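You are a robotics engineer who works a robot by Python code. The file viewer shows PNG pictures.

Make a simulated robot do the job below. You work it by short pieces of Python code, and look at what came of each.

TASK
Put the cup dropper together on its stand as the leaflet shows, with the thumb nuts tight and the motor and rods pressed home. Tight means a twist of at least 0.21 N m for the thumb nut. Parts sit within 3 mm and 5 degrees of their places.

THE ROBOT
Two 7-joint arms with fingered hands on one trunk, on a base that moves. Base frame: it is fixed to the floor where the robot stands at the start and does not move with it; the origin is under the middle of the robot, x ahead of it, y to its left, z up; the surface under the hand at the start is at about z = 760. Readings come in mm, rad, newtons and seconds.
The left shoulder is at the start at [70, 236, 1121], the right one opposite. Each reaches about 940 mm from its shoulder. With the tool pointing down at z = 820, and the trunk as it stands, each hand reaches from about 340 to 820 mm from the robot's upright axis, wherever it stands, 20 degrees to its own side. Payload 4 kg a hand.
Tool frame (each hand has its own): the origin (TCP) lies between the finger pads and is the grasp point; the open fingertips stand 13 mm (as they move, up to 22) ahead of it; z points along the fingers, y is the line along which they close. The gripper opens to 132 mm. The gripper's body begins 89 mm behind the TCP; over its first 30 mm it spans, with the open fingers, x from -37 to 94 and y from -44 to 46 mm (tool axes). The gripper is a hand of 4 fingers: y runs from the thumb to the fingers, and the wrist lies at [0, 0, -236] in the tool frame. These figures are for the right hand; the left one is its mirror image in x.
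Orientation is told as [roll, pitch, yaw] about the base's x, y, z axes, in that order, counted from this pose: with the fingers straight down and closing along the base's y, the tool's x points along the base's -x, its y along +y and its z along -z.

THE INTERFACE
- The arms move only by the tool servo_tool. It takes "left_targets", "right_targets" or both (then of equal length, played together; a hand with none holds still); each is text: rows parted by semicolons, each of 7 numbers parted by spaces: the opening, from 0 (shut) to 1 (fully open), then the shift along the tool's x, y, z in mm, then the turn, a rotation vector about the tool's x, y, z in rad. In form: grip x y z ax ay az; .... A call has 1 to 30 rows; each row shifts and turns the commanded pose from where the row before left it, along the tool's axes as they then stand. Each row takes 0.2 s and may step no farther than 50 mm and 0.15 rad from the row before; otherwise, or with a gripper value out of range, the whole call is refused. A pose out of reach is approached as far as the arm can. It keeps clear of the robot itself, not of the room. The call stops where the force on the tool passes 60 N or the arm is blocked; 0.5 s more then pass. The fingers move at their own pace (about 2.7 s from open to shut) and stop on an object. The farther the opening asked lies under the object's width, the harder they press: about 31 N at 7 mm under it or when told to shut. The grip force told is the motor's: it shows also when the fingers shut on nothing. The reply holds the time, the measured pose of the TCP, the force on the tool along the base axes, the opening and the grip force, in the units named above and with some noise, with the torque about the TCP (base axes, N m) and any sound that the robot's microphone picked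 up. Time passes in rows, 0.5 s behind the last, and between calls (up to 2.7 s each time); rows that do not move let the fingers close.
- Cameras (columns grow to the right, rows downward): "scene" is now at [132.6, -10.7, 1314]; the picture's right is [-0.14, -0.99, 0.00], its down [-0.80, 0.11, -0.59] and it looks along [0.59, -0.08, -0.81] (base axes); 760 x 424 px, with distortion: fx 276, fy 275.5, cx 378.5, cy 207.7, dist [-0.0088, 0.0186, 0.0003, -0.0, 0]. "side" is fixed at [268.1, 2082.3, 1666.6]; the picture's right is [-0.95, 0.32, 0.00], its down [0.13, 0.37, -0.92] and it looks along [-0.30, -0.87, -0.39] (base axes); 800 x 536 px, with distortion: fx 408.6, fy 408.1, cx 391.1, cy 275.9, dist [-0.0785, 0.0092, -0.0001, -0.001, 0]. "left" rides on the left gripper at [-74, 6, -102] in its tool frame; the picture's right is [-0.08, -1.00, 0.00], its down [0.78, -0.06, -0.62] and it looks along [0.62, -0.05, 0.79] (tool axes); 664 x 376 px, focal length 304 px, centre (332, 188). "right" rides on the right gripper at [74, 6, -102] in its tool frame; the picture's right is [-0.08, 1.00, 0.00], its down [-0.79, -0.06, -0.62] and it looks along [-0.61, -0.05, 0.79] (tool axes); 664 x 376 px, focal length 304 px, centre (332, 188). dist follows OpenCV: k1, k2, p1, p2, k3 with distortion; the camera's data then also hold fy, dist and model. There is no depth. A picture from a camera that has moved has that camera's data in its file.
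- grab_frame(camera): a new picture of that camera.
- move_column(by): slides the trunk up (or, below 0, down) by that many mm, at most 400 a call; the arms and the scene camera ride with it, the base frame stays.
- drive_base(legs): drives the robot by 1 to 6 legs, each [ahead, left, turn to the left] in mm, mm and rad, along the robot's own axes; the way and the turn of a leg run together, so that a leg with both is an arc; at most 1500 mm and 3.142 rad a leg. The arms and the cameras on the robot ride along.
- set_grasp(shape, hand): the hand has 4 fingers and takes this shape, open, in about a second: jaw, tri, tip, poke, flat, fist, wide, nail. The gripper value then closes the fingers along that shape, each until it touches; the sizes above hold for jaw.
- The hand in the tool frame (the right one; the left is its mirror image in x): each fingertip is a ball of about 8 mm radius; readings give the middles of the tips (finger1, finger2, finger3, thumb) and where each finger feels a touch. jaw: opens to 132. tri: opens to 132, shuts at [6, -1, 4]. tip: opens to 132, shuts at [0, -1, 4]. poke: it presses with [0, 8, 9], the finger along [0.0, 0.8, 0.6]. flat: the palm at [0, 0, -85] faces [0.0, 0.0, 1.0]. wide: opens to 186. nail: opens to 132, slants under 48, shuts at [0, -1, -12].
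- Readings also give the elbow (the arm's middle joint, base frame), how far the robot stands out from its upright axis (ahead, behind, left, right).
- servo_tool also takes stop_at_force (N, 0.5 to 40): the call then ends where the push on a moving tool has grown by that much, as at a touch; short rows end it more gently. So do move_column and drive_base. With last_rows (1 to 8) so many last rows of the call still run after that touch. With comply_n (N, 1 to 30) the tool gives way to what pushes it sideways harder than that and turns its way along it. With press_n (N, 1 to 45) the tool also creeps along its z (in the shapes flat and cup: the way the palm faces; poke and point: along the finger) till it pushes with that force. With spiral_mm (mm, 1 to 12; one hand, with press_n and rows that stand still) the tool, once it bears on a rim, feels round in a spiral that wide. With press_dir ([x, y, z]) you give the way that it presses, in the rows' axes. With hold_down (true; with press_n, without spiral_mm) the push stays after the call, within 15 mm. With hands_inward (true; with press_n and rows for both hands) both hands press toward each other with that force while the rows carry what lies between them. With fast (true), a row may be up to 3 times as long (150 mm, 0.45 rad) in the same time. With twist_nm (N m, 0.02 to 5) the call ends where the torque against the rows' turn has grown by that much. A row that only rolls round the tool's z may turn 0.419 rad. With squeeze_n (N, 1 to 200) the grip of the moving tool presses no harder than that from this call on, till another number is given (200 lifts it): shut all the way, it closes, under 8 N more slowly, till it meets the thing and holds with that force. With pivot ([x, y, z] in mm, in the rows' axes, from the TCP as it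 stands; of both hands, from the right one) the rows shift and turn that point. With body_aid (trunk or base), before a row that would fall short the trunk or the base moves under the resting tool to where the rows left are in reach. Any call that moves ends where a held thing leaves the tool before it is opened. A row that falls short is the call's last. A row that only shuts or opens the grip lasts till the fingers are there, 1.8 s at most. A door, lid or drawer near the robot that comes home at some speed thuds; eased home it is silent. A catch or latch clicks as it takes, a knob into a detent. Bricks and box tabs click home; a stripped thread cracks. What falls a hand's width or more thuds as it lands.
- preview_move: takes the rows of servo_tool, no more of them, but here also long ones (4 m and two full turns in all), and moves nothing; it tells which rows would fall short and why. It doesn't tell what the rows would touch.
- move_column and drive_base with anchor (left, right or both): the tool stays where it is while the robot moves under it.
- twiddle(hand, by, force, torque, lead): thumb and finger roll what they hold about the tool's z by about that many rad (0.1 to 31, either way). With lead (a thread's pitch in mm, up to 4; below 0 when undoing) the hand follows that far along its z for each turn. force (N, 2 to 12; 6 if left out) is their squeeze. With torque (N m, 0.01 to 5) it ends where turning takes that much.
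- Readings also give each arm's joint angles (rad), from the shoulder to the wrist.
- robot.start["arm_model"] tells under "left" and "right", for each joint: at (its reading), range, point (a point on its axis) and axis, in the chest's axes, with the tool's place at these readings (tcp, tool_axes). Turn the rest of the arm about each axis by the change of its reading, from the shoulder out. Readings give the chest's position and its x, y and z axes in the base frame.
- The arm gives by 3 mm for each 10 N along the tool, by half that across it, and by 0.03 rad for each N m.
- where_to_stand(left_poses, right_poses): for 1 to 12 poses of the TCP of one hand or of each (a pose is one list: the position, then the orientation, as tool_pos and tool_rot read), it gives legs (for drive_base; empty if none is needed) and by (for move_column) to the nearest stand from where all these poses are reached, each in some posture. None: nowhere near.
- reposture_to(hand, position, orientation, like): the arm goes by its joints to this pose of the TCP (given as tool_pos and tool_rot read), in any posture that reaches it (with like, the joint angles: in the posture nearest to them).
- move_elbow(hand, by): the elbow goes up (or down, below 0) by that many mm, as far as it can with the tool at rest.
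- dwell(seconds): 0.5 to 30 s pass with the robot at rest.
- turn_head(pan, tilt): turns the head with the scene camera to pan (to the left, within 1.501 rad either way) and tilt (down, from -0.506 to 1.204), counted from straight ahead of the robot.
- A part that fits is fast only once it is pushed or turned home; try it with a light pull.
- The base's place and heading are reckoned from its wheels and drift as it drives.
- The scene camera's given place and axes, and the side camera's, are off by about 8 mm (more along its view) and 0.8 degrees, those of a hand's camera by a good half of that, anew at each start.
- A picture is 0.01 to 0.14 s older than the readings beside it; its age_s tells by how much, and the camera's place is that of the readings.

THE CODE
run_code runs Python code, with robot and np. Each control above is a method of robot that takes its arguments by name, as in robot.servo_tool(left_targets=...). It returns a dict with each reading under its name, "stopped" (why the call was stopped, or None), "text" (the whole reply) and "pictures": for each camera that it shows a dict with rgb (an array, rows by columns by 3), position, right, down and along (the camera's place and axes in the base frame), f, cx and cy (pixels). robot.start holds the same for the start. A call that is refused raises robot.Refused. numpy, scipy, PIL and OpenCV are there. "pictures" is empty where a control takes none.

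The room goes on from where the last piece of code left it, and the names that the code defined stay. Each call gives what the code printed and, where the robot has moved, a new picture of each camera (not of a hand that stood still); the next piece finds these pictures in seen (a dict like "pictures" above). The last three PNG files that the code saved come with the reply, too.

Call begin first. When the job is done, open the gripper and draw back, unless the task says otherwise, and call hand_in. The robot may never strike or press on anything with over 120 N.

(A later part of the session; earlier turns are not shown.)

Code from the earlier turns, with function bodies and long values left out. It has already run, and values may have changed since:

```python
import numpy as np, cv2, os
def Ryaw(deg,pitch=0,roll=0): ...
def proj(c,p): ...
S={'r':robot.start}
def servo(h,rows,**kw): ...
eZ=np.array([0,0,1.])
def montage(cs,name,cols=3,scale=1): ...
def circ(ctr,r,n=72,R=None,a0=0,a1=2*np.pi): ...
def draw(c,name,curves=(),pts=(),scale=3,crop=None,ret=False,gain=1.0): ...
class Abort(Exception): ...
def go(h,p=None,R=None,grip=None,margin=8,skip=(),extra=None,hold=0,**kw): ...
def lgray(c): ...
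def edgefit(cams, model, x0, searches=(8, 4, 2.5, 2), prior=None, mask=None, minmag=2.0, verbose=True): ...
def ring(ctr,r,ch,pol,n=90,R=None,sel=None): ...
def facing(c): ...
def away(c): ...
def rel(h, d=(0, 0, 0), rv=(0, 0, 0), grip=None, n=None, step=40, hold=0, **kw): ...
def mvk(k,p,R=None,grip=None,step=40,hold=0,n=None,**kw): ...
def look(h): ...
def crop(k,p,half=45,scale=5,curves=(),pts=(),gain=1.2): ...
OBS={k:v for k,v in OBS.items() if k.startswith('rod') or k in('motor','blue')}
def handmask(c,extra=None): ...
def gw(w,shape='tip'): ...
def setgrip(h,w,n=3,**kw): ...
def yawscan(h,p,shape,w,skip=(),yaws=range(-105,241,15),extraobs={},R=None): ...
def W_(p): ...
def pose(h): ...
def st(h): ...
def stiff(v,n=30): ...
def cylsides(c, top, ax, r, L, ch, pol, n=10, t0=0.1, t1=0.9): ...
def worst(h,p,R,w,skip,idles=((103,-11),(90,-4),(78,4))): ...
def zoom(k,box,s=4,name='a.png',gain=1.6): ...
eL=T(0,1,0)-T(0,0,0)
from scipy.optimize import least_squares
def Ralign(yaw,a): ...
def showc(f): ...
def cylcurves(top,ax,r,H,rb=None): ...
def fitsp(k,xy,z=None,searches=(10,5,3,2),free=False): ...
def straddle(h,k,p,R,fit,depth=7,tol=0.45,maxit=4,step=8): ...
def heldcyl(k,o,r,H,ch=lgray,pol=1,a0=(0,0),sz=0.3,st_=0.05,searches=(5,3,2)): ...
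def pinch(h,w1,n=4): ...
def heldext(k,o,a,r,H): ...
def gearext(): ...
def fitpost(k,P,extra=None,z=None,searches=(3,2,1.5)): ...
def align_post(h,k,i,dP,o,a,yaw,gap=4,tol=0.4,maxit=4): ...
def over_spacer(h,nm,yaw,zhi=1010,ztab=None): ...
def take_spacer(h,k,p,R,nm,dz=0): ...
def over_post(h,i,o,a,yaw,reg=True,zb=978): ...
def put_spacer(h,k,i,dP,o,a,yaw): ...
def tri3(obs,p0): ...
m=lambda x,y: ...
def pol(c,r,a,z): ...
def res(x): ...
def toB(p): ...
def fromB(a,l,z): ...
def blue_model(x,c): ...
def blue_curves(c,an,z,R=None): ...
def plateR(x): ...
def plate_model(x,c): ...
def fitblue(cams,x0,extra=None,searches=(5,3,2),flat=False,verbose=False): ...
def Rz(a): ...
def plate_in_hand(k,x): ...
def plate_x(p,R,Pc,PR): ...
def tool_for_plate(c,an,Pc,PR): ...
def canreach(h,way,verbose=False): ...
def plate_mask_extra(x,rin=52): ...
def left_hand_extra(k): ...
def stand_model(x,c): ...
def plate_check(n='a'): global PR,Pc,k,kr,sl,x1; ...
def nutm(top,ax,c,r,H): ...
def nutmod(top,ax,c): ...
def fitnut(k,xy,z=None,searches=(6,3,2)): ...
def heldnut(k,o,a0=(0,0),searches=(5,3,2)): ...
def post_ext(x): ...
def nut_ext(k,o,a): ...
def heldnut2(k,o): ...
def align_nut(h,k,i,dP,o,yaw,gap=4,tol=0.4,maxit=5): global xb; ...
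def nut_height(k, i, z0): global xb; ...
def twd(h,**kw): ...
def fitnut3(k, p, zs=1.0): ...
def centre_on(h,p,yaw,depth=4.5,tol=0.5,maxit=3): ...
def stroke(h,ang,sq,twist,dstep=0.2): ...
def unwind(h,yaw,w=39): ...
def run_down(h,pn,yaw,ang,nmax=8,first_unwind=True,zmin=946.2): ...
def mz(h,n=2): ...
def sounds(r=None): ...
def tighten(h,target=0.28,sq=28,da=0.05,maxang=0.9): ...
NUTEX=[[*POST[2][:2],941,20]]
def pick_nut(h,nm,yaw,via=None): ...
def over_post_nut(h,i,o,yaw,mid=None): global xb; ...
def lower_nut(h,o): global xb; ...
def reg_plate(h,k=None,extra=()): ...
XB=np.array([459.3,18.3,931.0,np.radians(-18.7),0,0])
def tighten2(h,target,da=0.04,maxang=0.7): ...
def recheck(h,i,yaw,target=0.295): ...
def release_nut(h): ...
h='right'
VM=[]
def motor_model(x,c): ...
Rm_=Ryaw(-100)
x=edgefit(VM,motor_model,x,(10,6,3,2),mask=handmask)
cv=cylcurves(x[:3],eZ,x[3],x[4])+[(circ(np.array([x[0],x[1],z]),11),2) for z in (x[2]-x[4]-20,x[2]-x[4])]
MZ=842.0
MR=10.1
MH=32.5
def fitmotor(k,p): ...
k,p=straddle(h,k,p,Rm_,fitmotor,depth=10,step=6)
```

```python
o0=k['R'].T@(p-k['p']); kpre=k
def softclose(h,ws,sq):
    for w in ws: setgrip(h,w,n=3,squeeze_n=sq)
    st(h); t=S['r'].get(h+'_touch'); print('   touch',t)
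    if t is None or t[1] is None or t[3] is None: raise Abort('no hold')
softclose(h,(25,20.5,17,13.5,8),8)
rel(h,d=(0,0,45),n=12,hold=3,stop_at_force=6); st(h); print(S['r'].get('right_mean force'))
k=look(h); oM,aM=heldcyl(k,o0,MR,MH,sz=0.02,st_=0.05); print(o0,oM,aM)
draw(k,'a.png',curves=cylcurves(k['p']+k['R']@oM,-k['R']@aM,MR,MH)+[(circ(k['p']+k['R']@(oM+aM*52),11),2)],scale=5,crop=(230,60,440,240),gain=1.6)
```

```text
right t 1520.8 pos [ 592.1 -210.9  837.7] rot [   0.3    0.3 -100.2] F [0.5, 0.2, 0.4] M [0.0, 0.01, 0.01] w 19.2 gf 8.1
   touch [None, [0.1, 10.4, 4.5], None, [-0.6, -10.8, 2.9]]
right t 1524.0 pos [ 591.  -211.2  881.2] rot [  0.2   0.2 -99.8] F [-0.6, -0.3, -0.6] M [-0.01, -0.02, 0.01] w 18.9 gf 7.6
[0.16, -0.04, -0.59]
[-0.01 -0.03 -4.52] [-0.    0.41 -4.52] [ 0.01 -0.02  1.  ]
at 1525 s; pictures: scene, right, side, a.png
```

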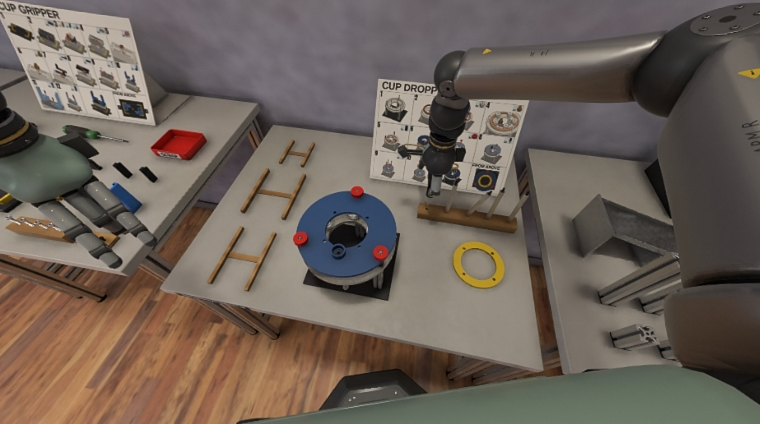

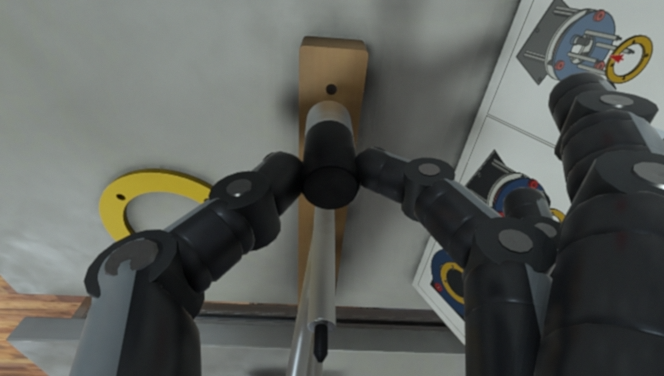

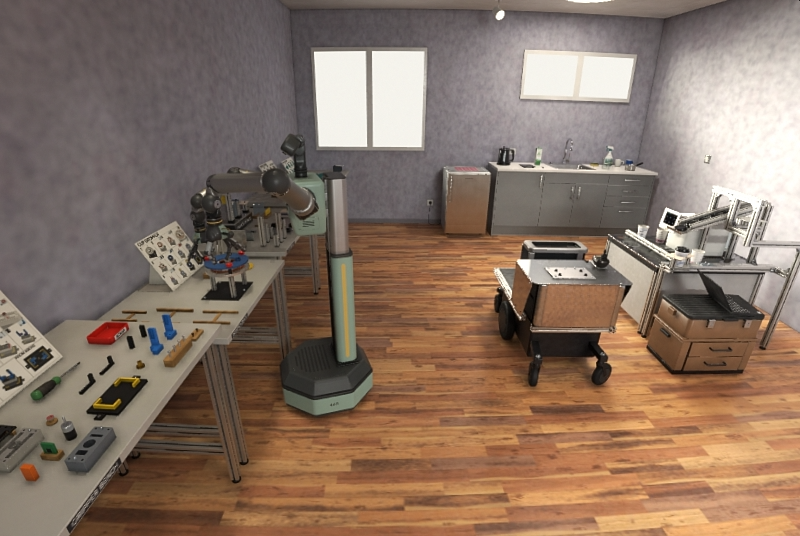

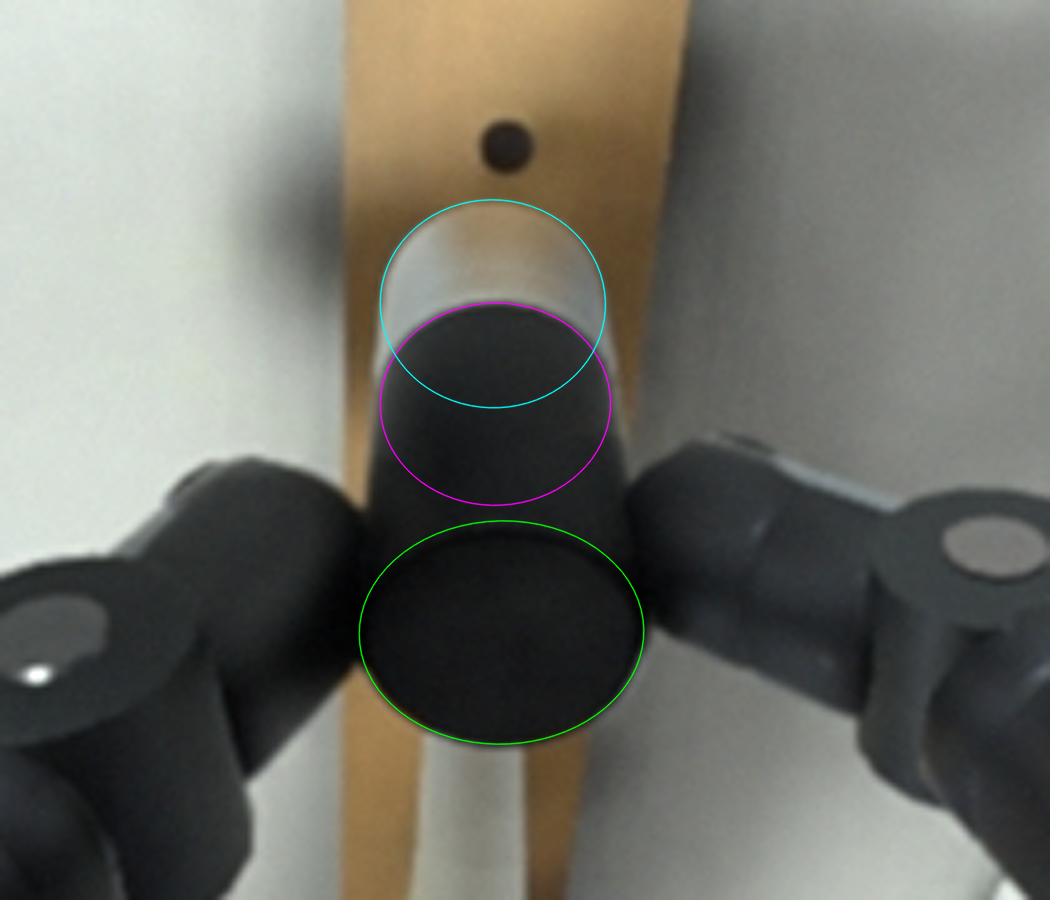

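```python
OBS.pop('motor',None)
p,R=pose(h); go(h,p+25*eL+[0,0,60],R); go(h,np.array([590,-160,1060.]),Ryaw(-60))
go(h,np.array([470,-60,1065.]),Ryaw(60))
SK=pol(XB[:2],60,XB[3]+np.pi,0)
Rp=Ralign(160,aM)
go(h,np.array([SK[0],SK[1],1045.]),Rp,hold=1); st(h)
go('left',np.array([450,300,1040.]),Ryaw(90),grip=1.0)
go('left',np.array([SK[0]+52,SK[1]+143,1000.]),Ryaw(70),hold=1); st('left')
k=look(h); kl=look('left')
oM,aM=heldcyl(k,oM,MR,MH,a0=aM[:2],sz=0.02); print(oM,aM)
zoom(kl,(250,220,420,376),5,'a.png',gain=1.4)
```

```text
right t 1534.4 pos [ 401.2   35.3 1045.8] rot [  1.2  -0.4 159.8] F [0.1, 0.0, -0.4] M [0.01, 0.01, -0.01] w 18.4 gf 7.6
left t 1537.5 pos [455.6 176.9 999.3] rot [-0.1  0.1 70.4] F [0.2, 0.1, -0.9] M [0.0, 0.02, -0.02] w 131.9 gf 0.1
[ 0.33 -0.14 -4.52] [ 0.   -0.01  1.  ]
at 1538 s; pictures: scene, right, left, side, a.png
```

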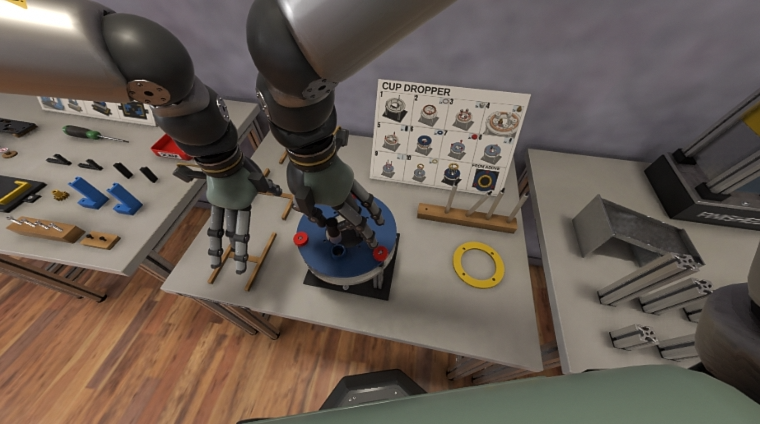

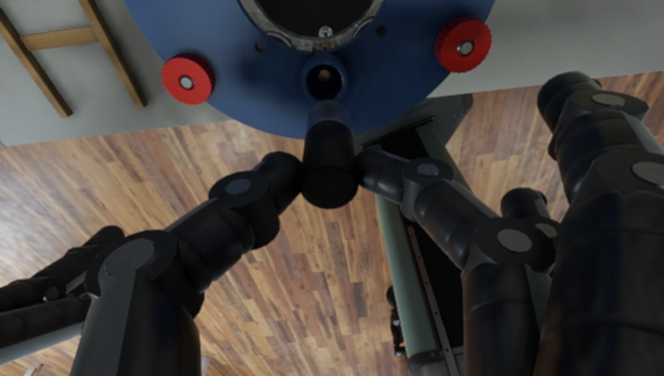

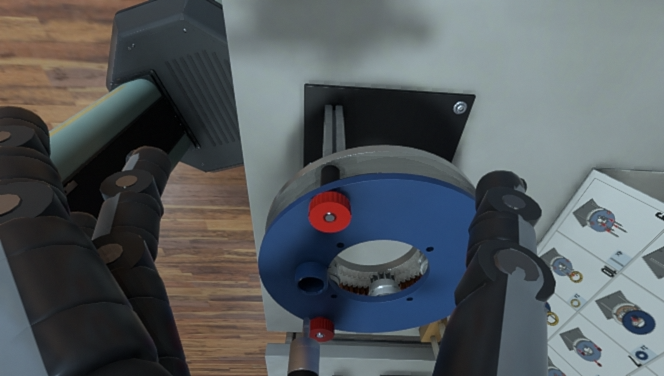

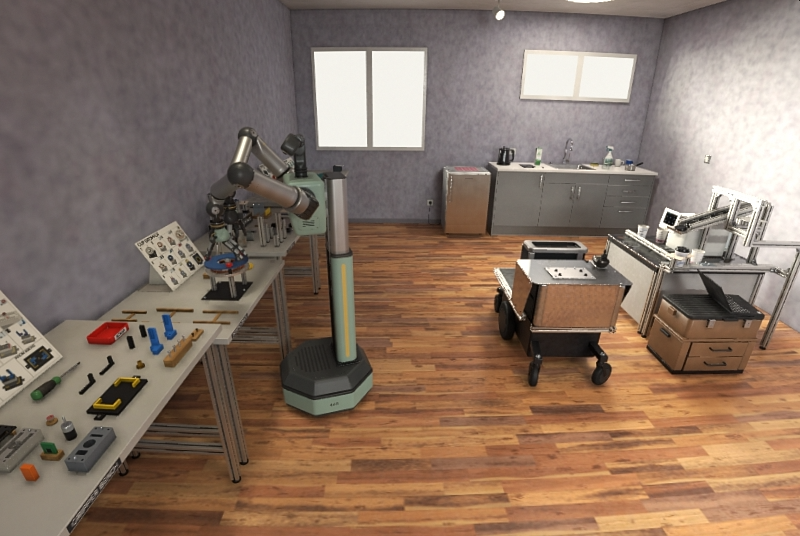

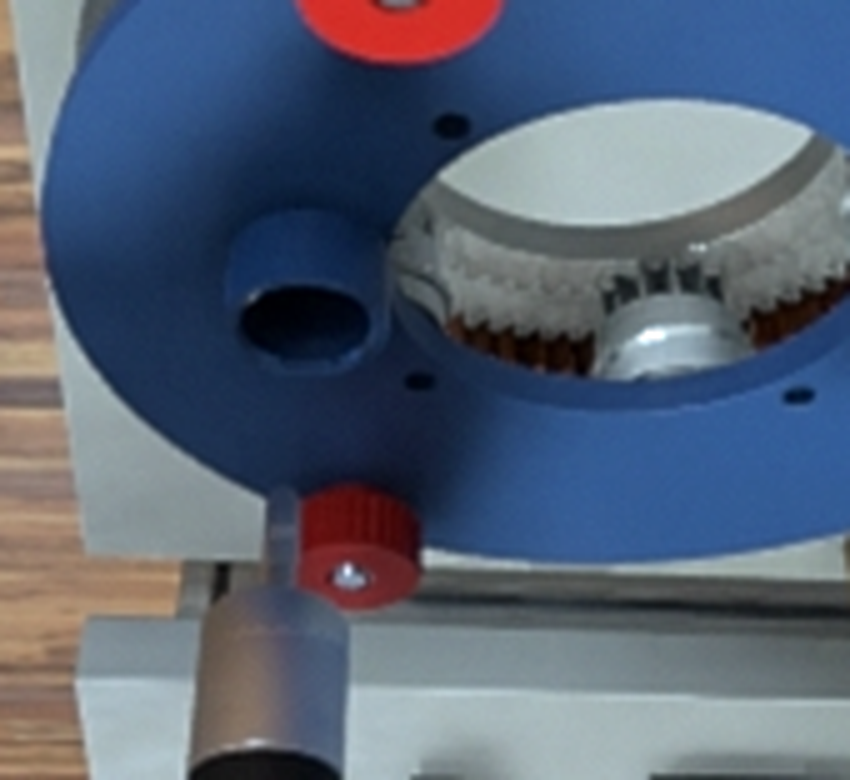

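```python
SH=12.5
def ray_axis(c,uv,p0,a):
    # point on the line p0+t*a whose picture is nearest to uv; returns t and the miss in mm across the view
    s=least_squares(lambda t:proj(c,p0+t[0]*a)-np.array(uv),[50.]); t=s.x[0]; P=p0+t*a
    d=np.linalg.norm(P-c['position']); return t,(np.array(uv)-proj(c,P))*d/304.3
top=k['p']+k['R']@oM; ad=k['R']@aM
print('tip',ray_axis(kl,(306.8,317.6),top,ad),'black/silver',ray_axis(kl,(303.0,375),top,ad))
mext=lambda top,ad:[[*(top+ad*t),14] for t in (0,12,24,36,48)]+[[*(top+ad*t),5] for t in (58,66,72)]
xl=fitblue([kl],XB,extra=NUTEX+mext(top,ad),flat=True,verbose=True); xr=fitblue([k],XB,extra=NUTEX+mext(top,ad),flat=True,verbose=True)
print(xl[:3],np.degrees(xl[3]),xr[:3],np.degrees(xr[3]))
SKl=pol(xl[:2],60,xl[3]+np.pi,xl[2]); SKr=pol(xr[:2],60,xr[3]+np.pi,xr[2]); print(SKl,SKr,'tip',top+ad*72)
def mcurves(top,ad): return cylcurves(top,-ad,MR,MH)+[(circ(top+ad*52,11),2),(circ(top+ad*71,2.5),2)]
def scurves(P): return [(circ(P+[0,0,SH],11.7),1),(circ(P+[0,0,SH],14.3),1),(circ(P,14.3),1),(circ(P,3.5),0)]
draw(kl,'a.png',curves=mcurves(top,ad)+scurves(SKl),scale=7,crop=(260,240,380,376),gain=1.5)
draw(k,'b.png',curves=mcurves(top,ad)+scurves(SKr),scale=6,crop=(270,40,390,200),gain=2.2)
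```

```text
tip (np.float64(77.112274071062), array([0.01, 0.  ])) black/silver (np.float64(35.67313639275627), array([-0.19, -0.01]))
  n/med [(183, 0.21)]
  n/med [(73, 0.36)]
[459.1   15.64 929.85] -18.83852569143029 [458.21  18.55 931.14] -18.505745183244457
[402.32  35.01 929.85] [401.31  37.59 931.14] tip [400.56  35.04 978.67]
at 1538 s; pictures: a.png, b.png
```

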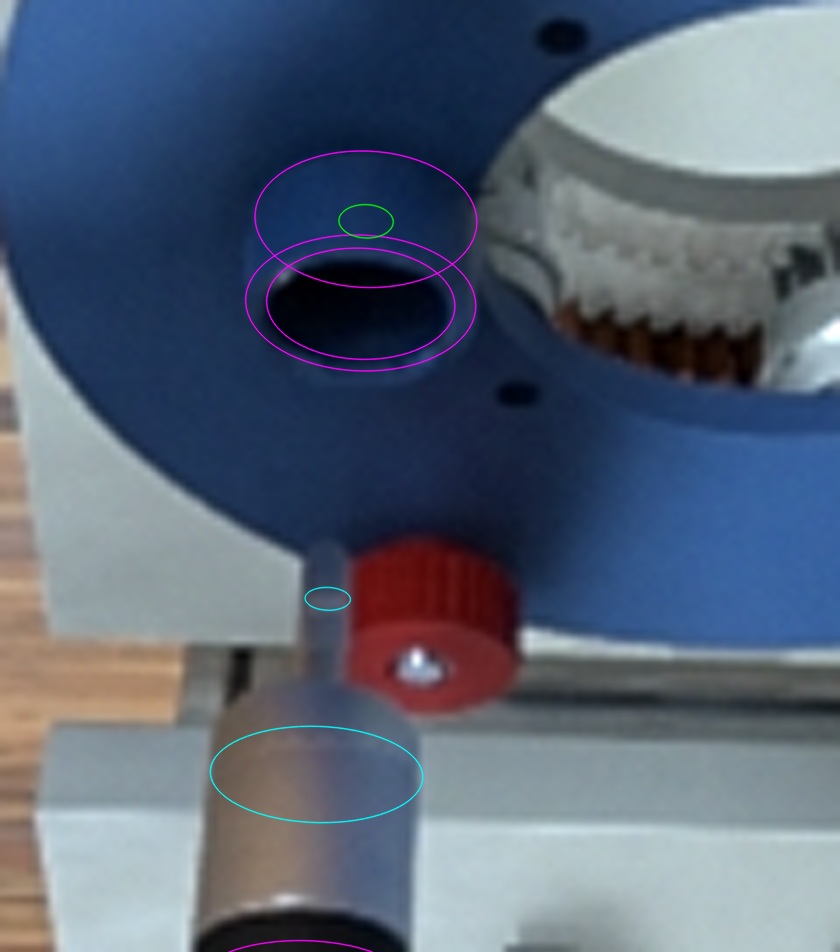

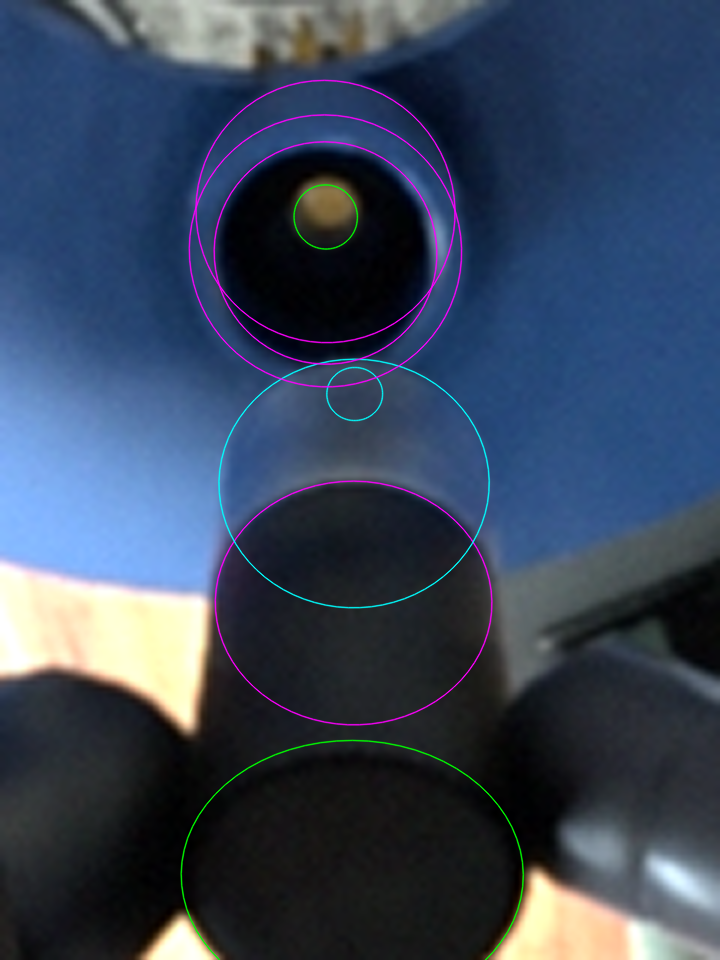

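```python
SH=14.2
u=np.array([np.cos(np.radians(-20)),np.sin(np.radians(-20)),0]); v=np.array([-u[1],u[0],0])
oM=oM+np.array([-1.5,0,2.0])
def motor_view():
    global k,kl,top,ad,xl,xr
    k=look(h); kl=look('left')
    o_,a_=heldcyl(k,oM,MR,MH,a0=aM[:2],sz=0.02); top=k['p']+k['R']@o_; ad=k['R']@a_
    xl=fitblue([kl],XB,extra=NUTEX+mext(top,ad),flat=True); xr=fitblue([k],XB,extra=NUTEX+mext(top,ad),flat=True)
    SKl=pol(xl[:2],60,xl[3]+np.pi,xl[2]); SKr=pol(xr[:2],60,xr[3]+np.pi,xr[2]); tip=top+ad*73
    print('o',np.round(o_,2),'ad',np.round(ad,3),'tip',np.round(tip,1),'R err u,v',round((SKr-tip)@u,2),round((SKr-tip)@v,2),'SKl-SKr',np.round(SKl-SKr,1),'top over plate',round(top[2]-xr[2],1))
    axl=[(np.array([SKl+[0,0,z] for z in (0,70)]),0)]
    draw(kl,'a.png',curves=scurves(SKl)[:2]+axl,scale=8,crop=(265,255,355,376),gain=1.7)
    draw(k,'b.png',curves=mcurves(top,ad)+scurves(SKr)[:2],scale=6,crop=(270,60,390,220),gain=2.2)
    return SKl,SKr,tip
p0=k['p']+1.7*u+2.65*v; p0[2]=950+73+2.5-4.5+2
mvk(k,p0,Ralign(160,aM),step=6,hold=1,stop_at_force=3)
SKl,SKr,tip=motor_view()
```

```text
o [-1.81 -0.31 -2.52] ad [ 0.04 -0.01 -1.  ] tip [404.2  37.6 949.7] R err u,v -2.45 -1.39 SKl-SKr [ 0.8 -2.1  0.1] top over plate 92.9
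at 1541 s; pictures: scene, right, side, a.png, b.png
```

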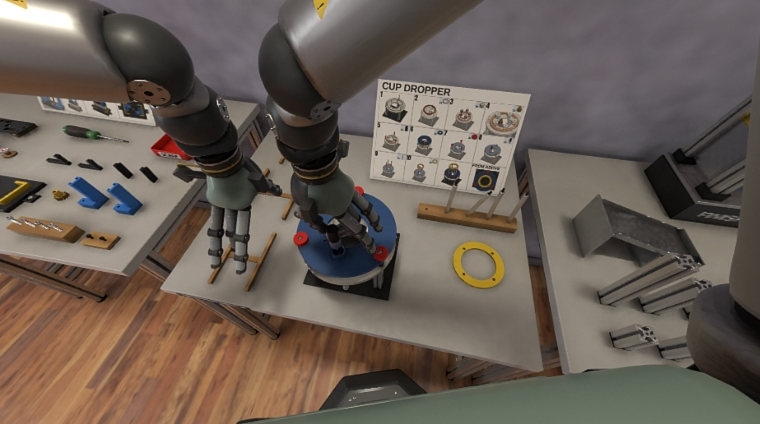

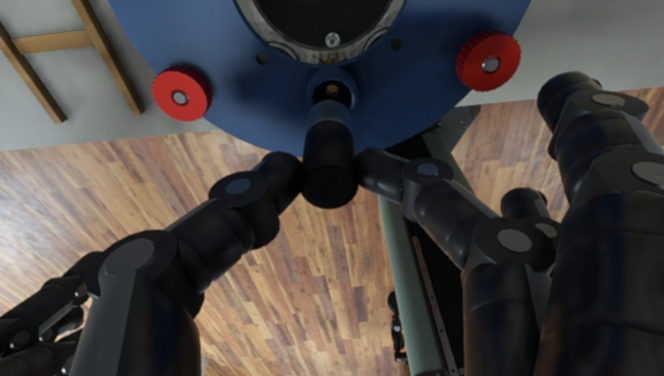

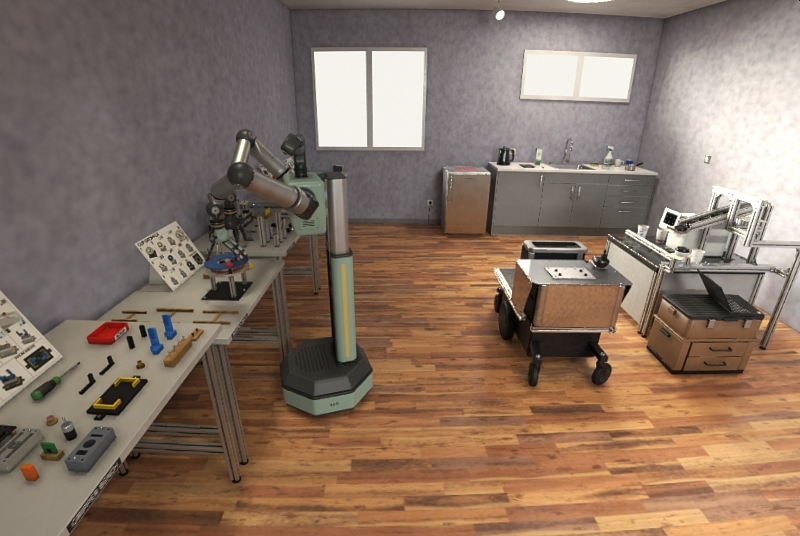

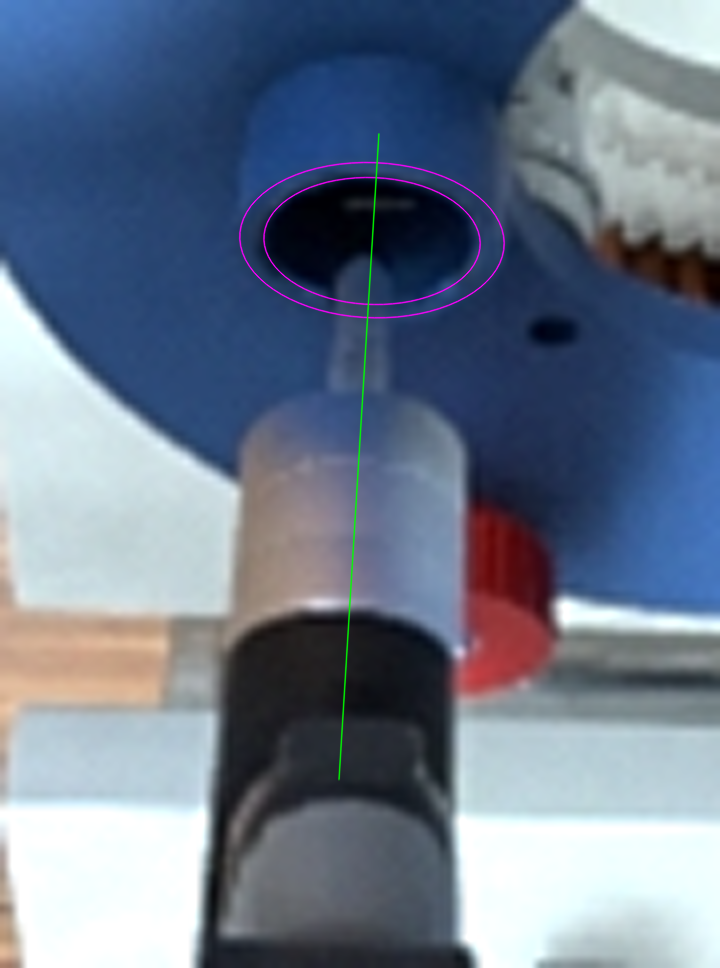

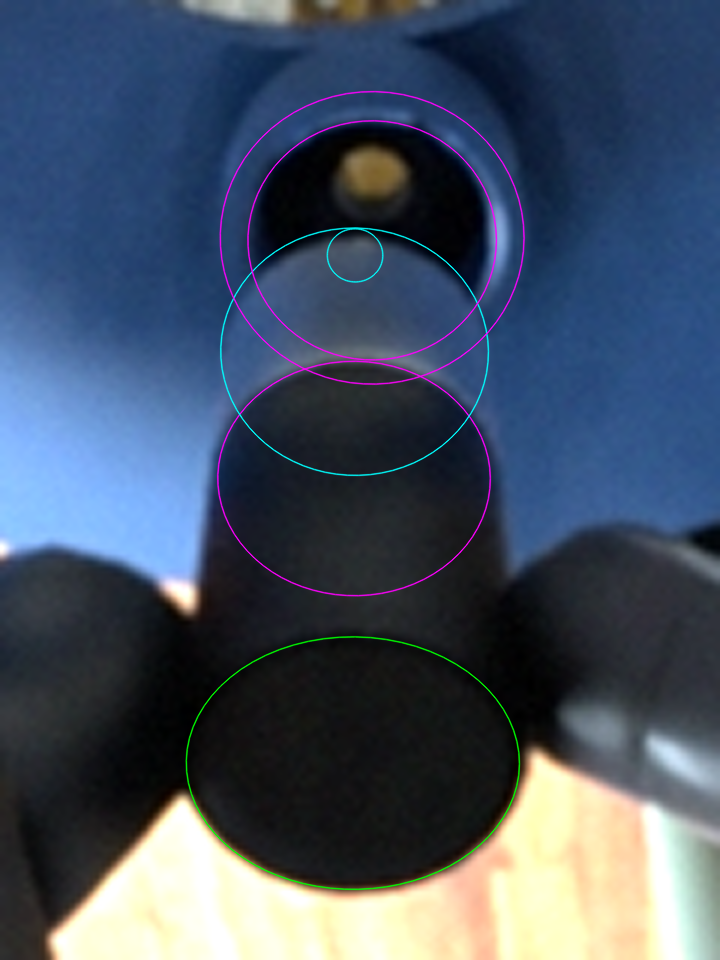

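```python
mvk(k,k['p']+0.7*u-1.4*v-[0,0,4],k['R'],step=4,hold=1,stop_at_force=3)
SKl,SKr,tip=motor_view()
```

```text
o [-1.81 -0.31 -2.52] ad [ 0.04 -0.01 -1.  ] tip [404.3  36.3 946.3] R err u,v -3.67 -0.03 SKl-SKr [ 1.5 -2.4 -0.2] top over plate 89.2
at 1543 s; pictures: scene, right, side, a.png, b.png
```

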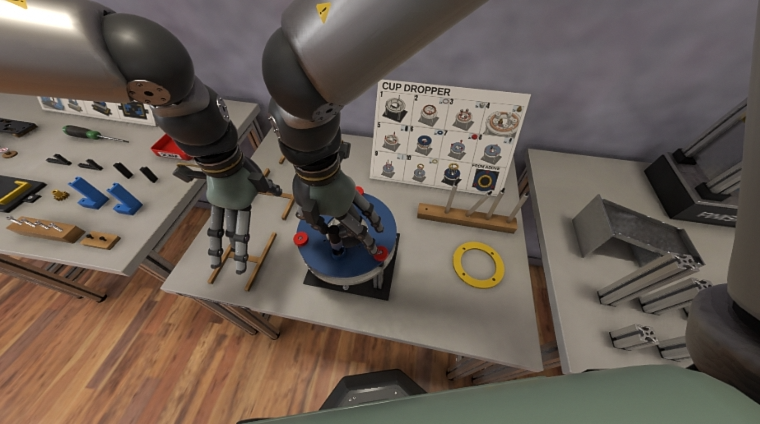

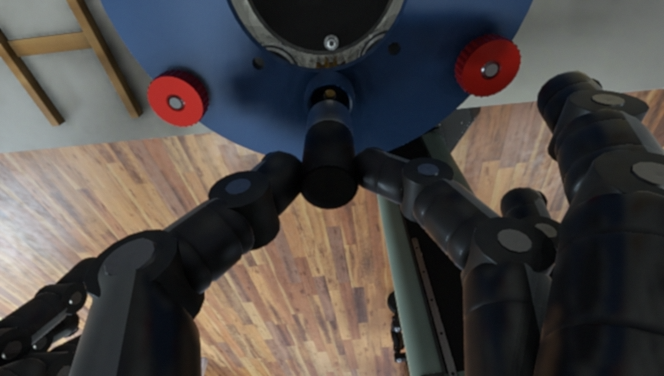

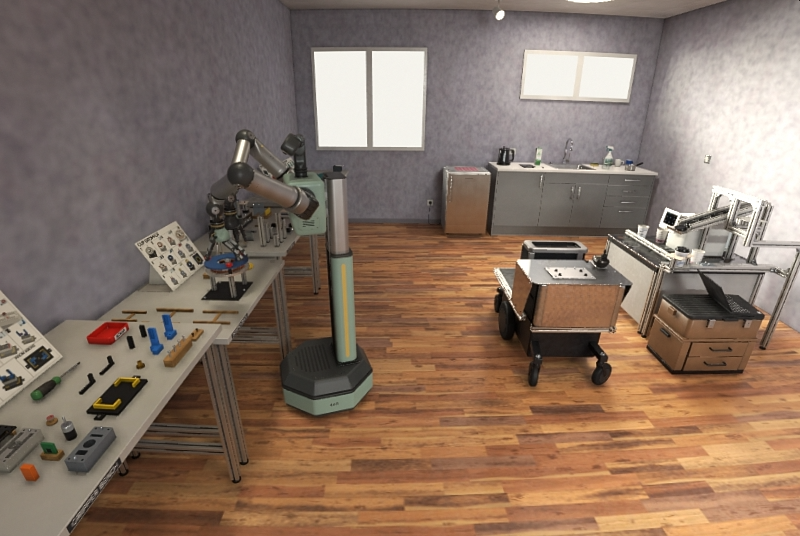

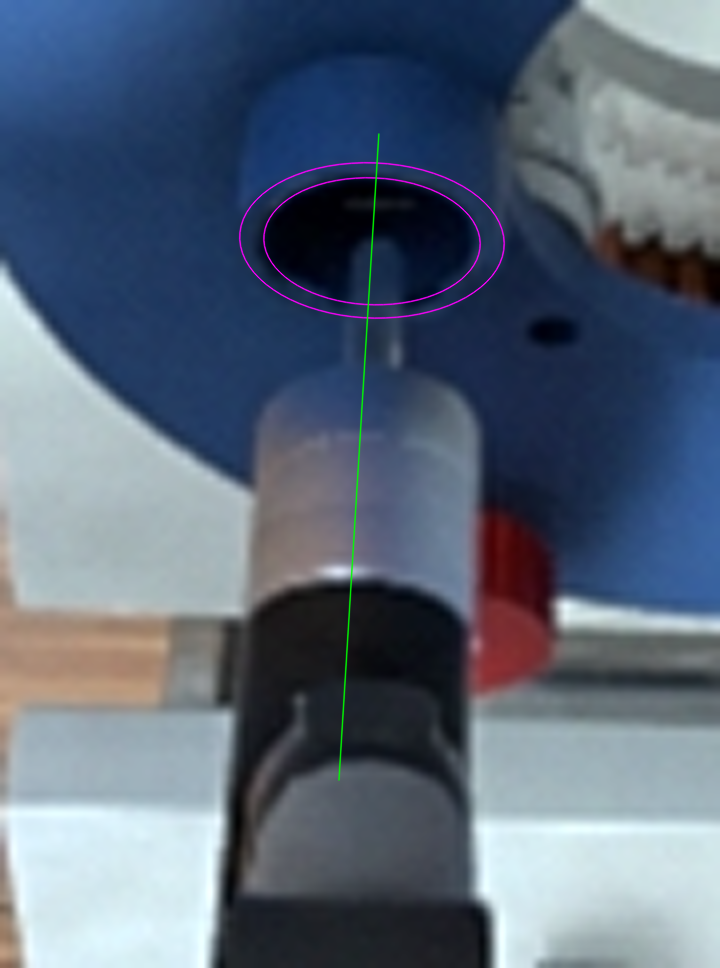

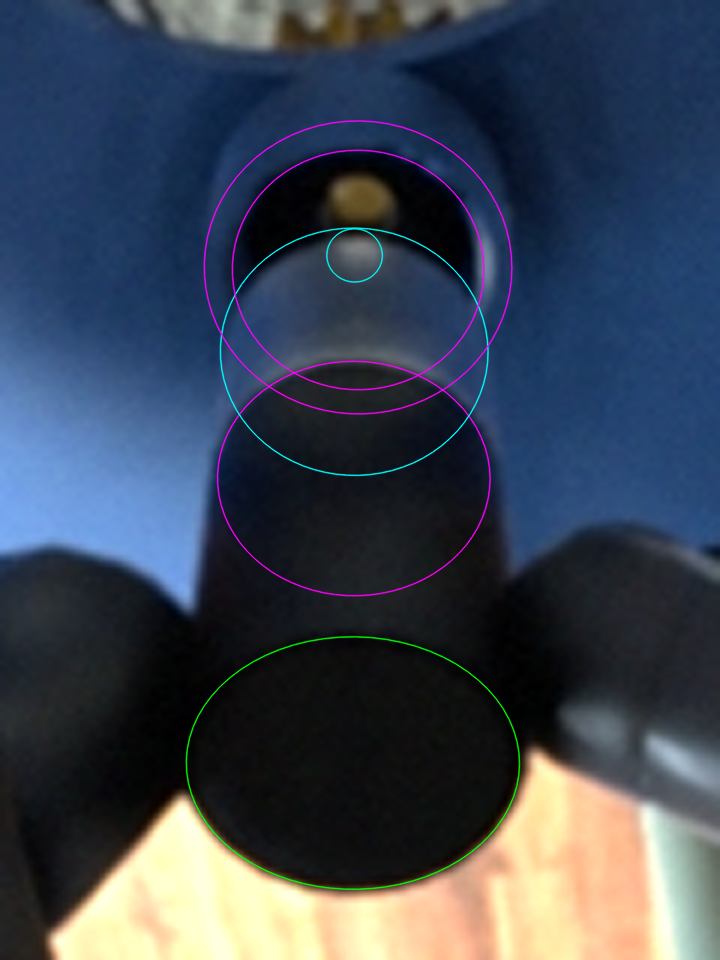

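```python
import inspect
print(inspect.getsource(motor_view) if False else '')
st('right'); st('left')
motor_view()
print(u,v)
```

```text
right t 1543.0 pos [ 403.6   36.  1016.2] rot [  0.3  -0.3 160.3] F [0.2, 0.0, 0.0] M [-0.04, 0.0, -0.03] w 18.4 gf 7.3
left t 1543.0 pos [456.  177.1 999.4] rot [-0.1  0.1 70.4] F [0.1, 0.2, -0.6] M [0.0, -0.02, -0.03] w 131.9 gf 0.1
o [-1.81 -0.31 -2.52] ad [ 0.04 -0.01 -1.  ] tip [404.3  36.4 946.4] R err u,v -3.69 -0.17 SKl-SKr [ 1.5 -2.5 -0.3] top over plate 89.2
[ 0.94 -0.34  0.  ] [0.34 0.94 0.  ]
at 1544 s; pictures: scene, side, a.png, b.png
```

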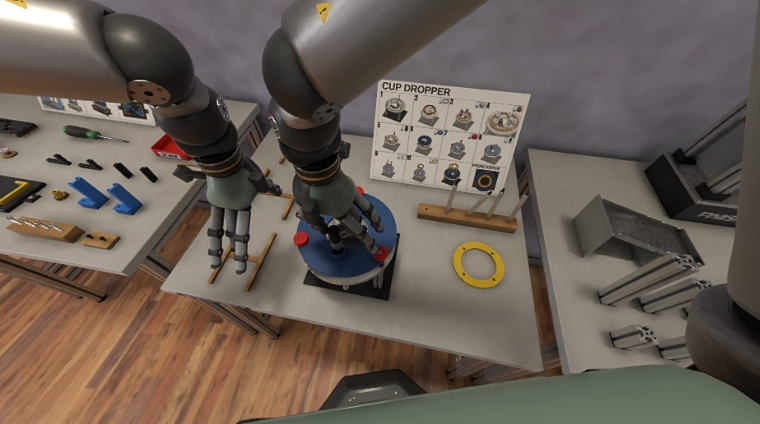

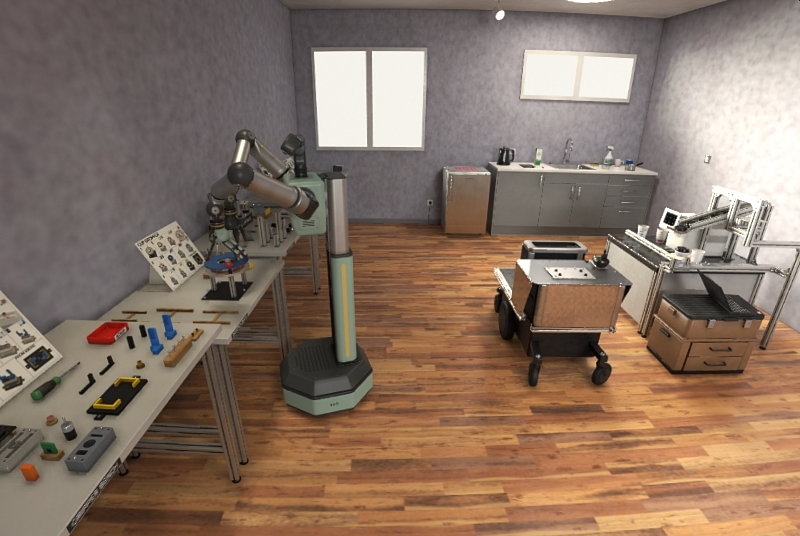

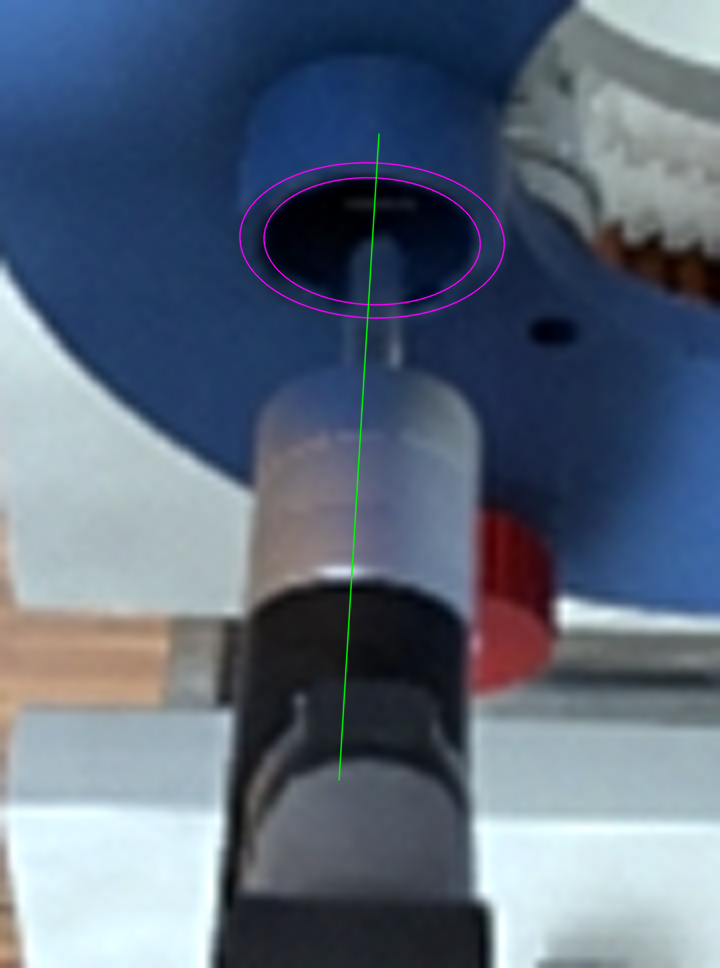

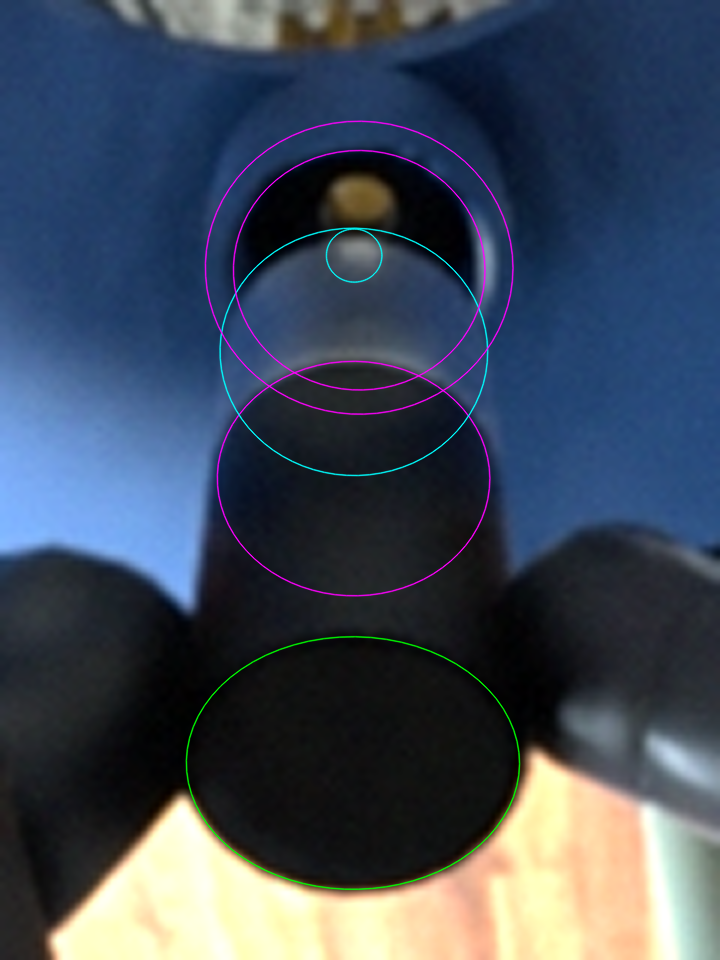

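```python
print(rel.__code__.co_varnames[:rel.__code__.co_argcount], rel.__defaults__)
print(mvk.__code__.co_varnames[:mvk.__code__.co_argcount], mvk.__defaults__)
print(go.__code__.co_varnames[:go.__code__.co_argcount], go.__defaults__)
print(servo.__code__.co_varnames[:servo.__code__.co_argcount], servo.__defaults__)
rel('right',-0.7*u,n=1)
st('right')
r=rel('right',np.array([0,0,-12.]),n=6,stop_at_force=3)
st('right')
motor_view()
```

```text
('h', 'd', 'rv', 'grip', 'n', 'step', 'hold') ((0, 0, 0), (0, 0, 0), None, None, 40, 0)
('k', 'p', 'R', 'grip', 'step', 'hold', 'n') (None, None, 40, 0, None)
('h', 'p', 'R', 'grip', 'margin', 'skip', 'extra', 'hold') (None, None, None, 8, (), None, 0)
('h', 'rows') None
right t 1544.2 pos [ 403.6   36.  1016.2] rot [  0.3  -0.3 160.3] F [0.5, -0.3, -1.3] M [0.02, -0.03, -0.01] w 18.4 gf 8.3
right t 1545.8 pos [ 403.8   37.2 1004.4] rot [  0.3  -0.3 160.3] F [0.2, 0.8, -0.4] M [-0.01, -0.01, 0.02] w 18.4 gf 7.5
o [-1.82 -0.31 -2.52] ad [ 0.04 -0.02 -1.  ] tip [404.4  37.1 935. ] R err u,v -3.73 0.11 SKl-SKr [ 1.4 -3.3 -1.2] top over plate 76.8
at 1547 s; pictures: scene, right, side, a.png, b.png
```

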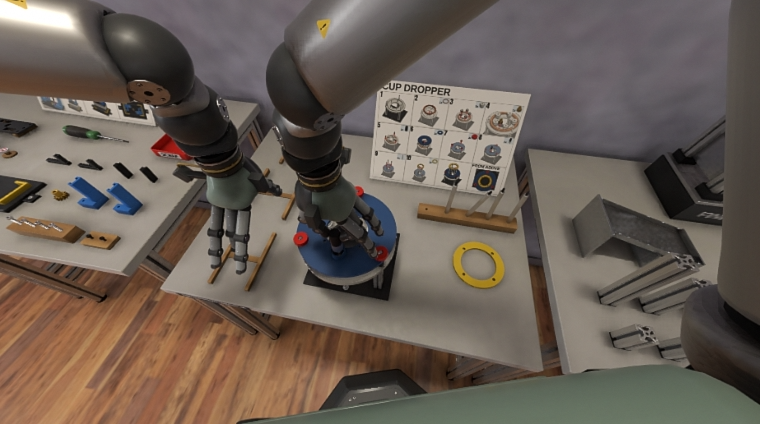

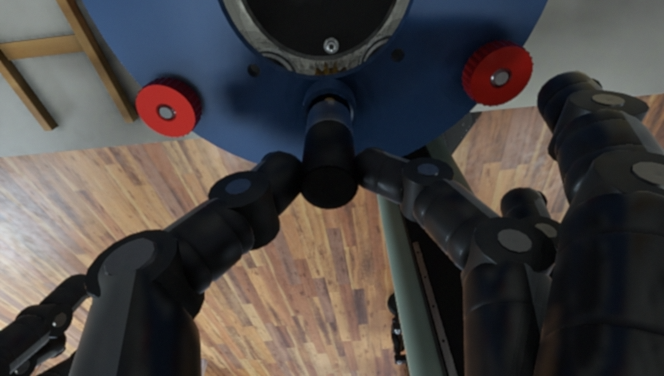

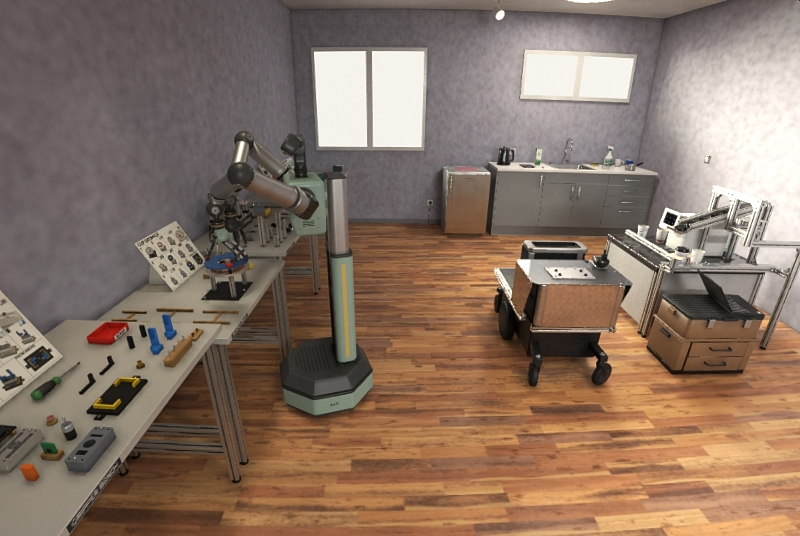

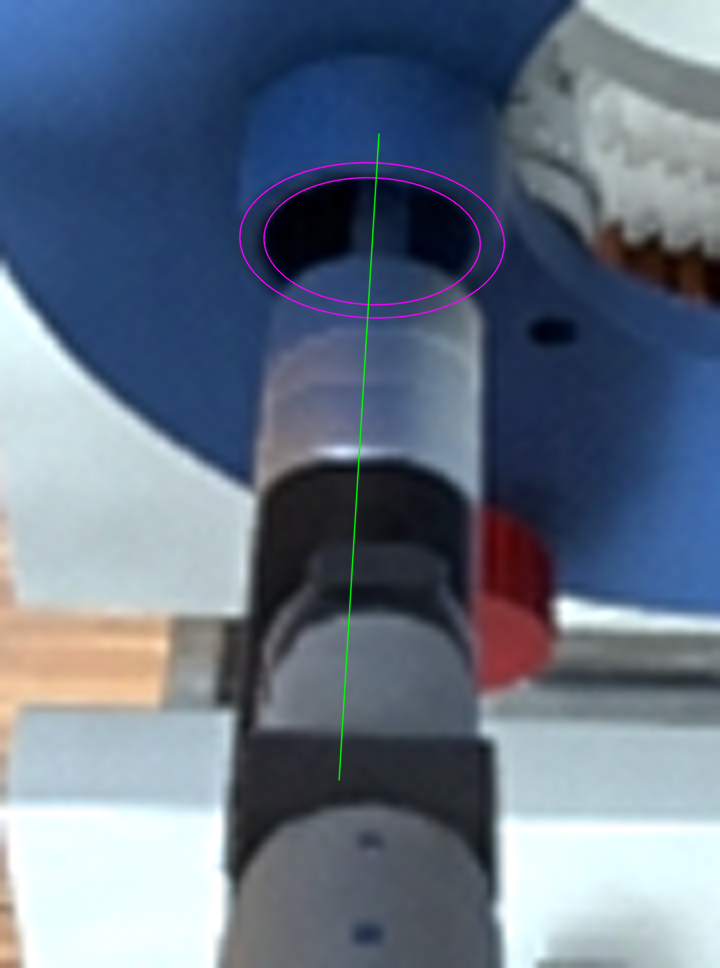

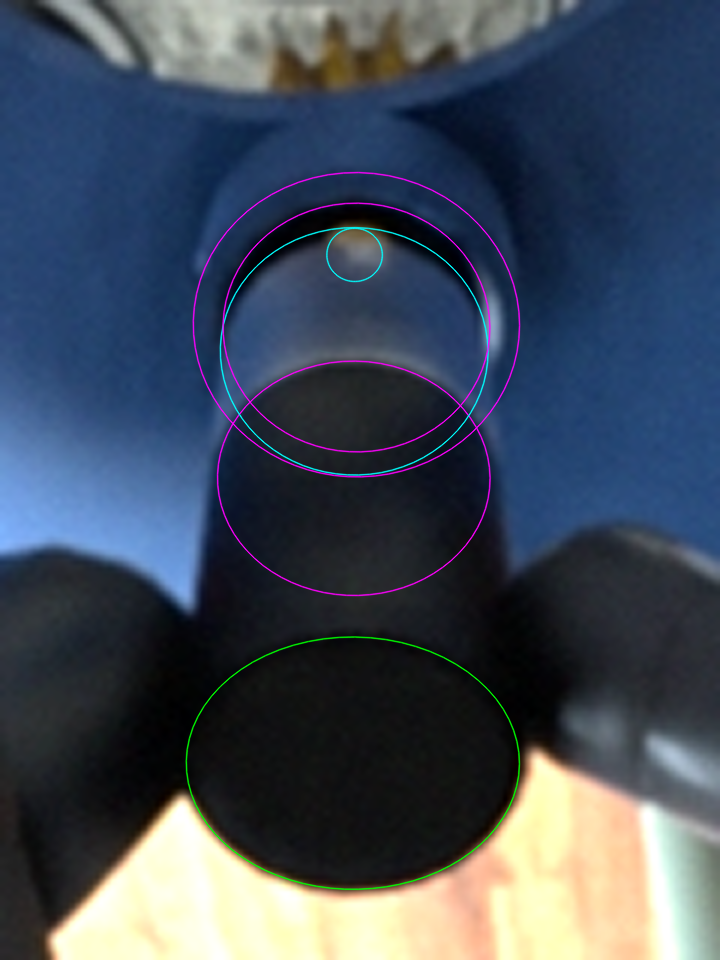

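```python
rel('right',-0.8*u+np.array([0,0,-2.]),n=2,stop_at_force=3)
st('right')
motor_view()
```

```text
right t 1547.6 pos [ 402.9   35.6 1003. ] rot [  0.3  -0.3 160.3] F [0.6, 0.9, -0.9] M [0.01, 0.0, 0.01] w 18.6 gf 8.3
o [-1.89 -0.11 -2.52] ad [ 0.04 -0.01 -1.  ] tip [403.   36.3 932.6] R err u,v -2.78 0.5 SKl-SKr [ 1.7 -2.7 -0.8] top over plate 74.9
at 1549 s; pictures: scene, side, a.png, b.png
```

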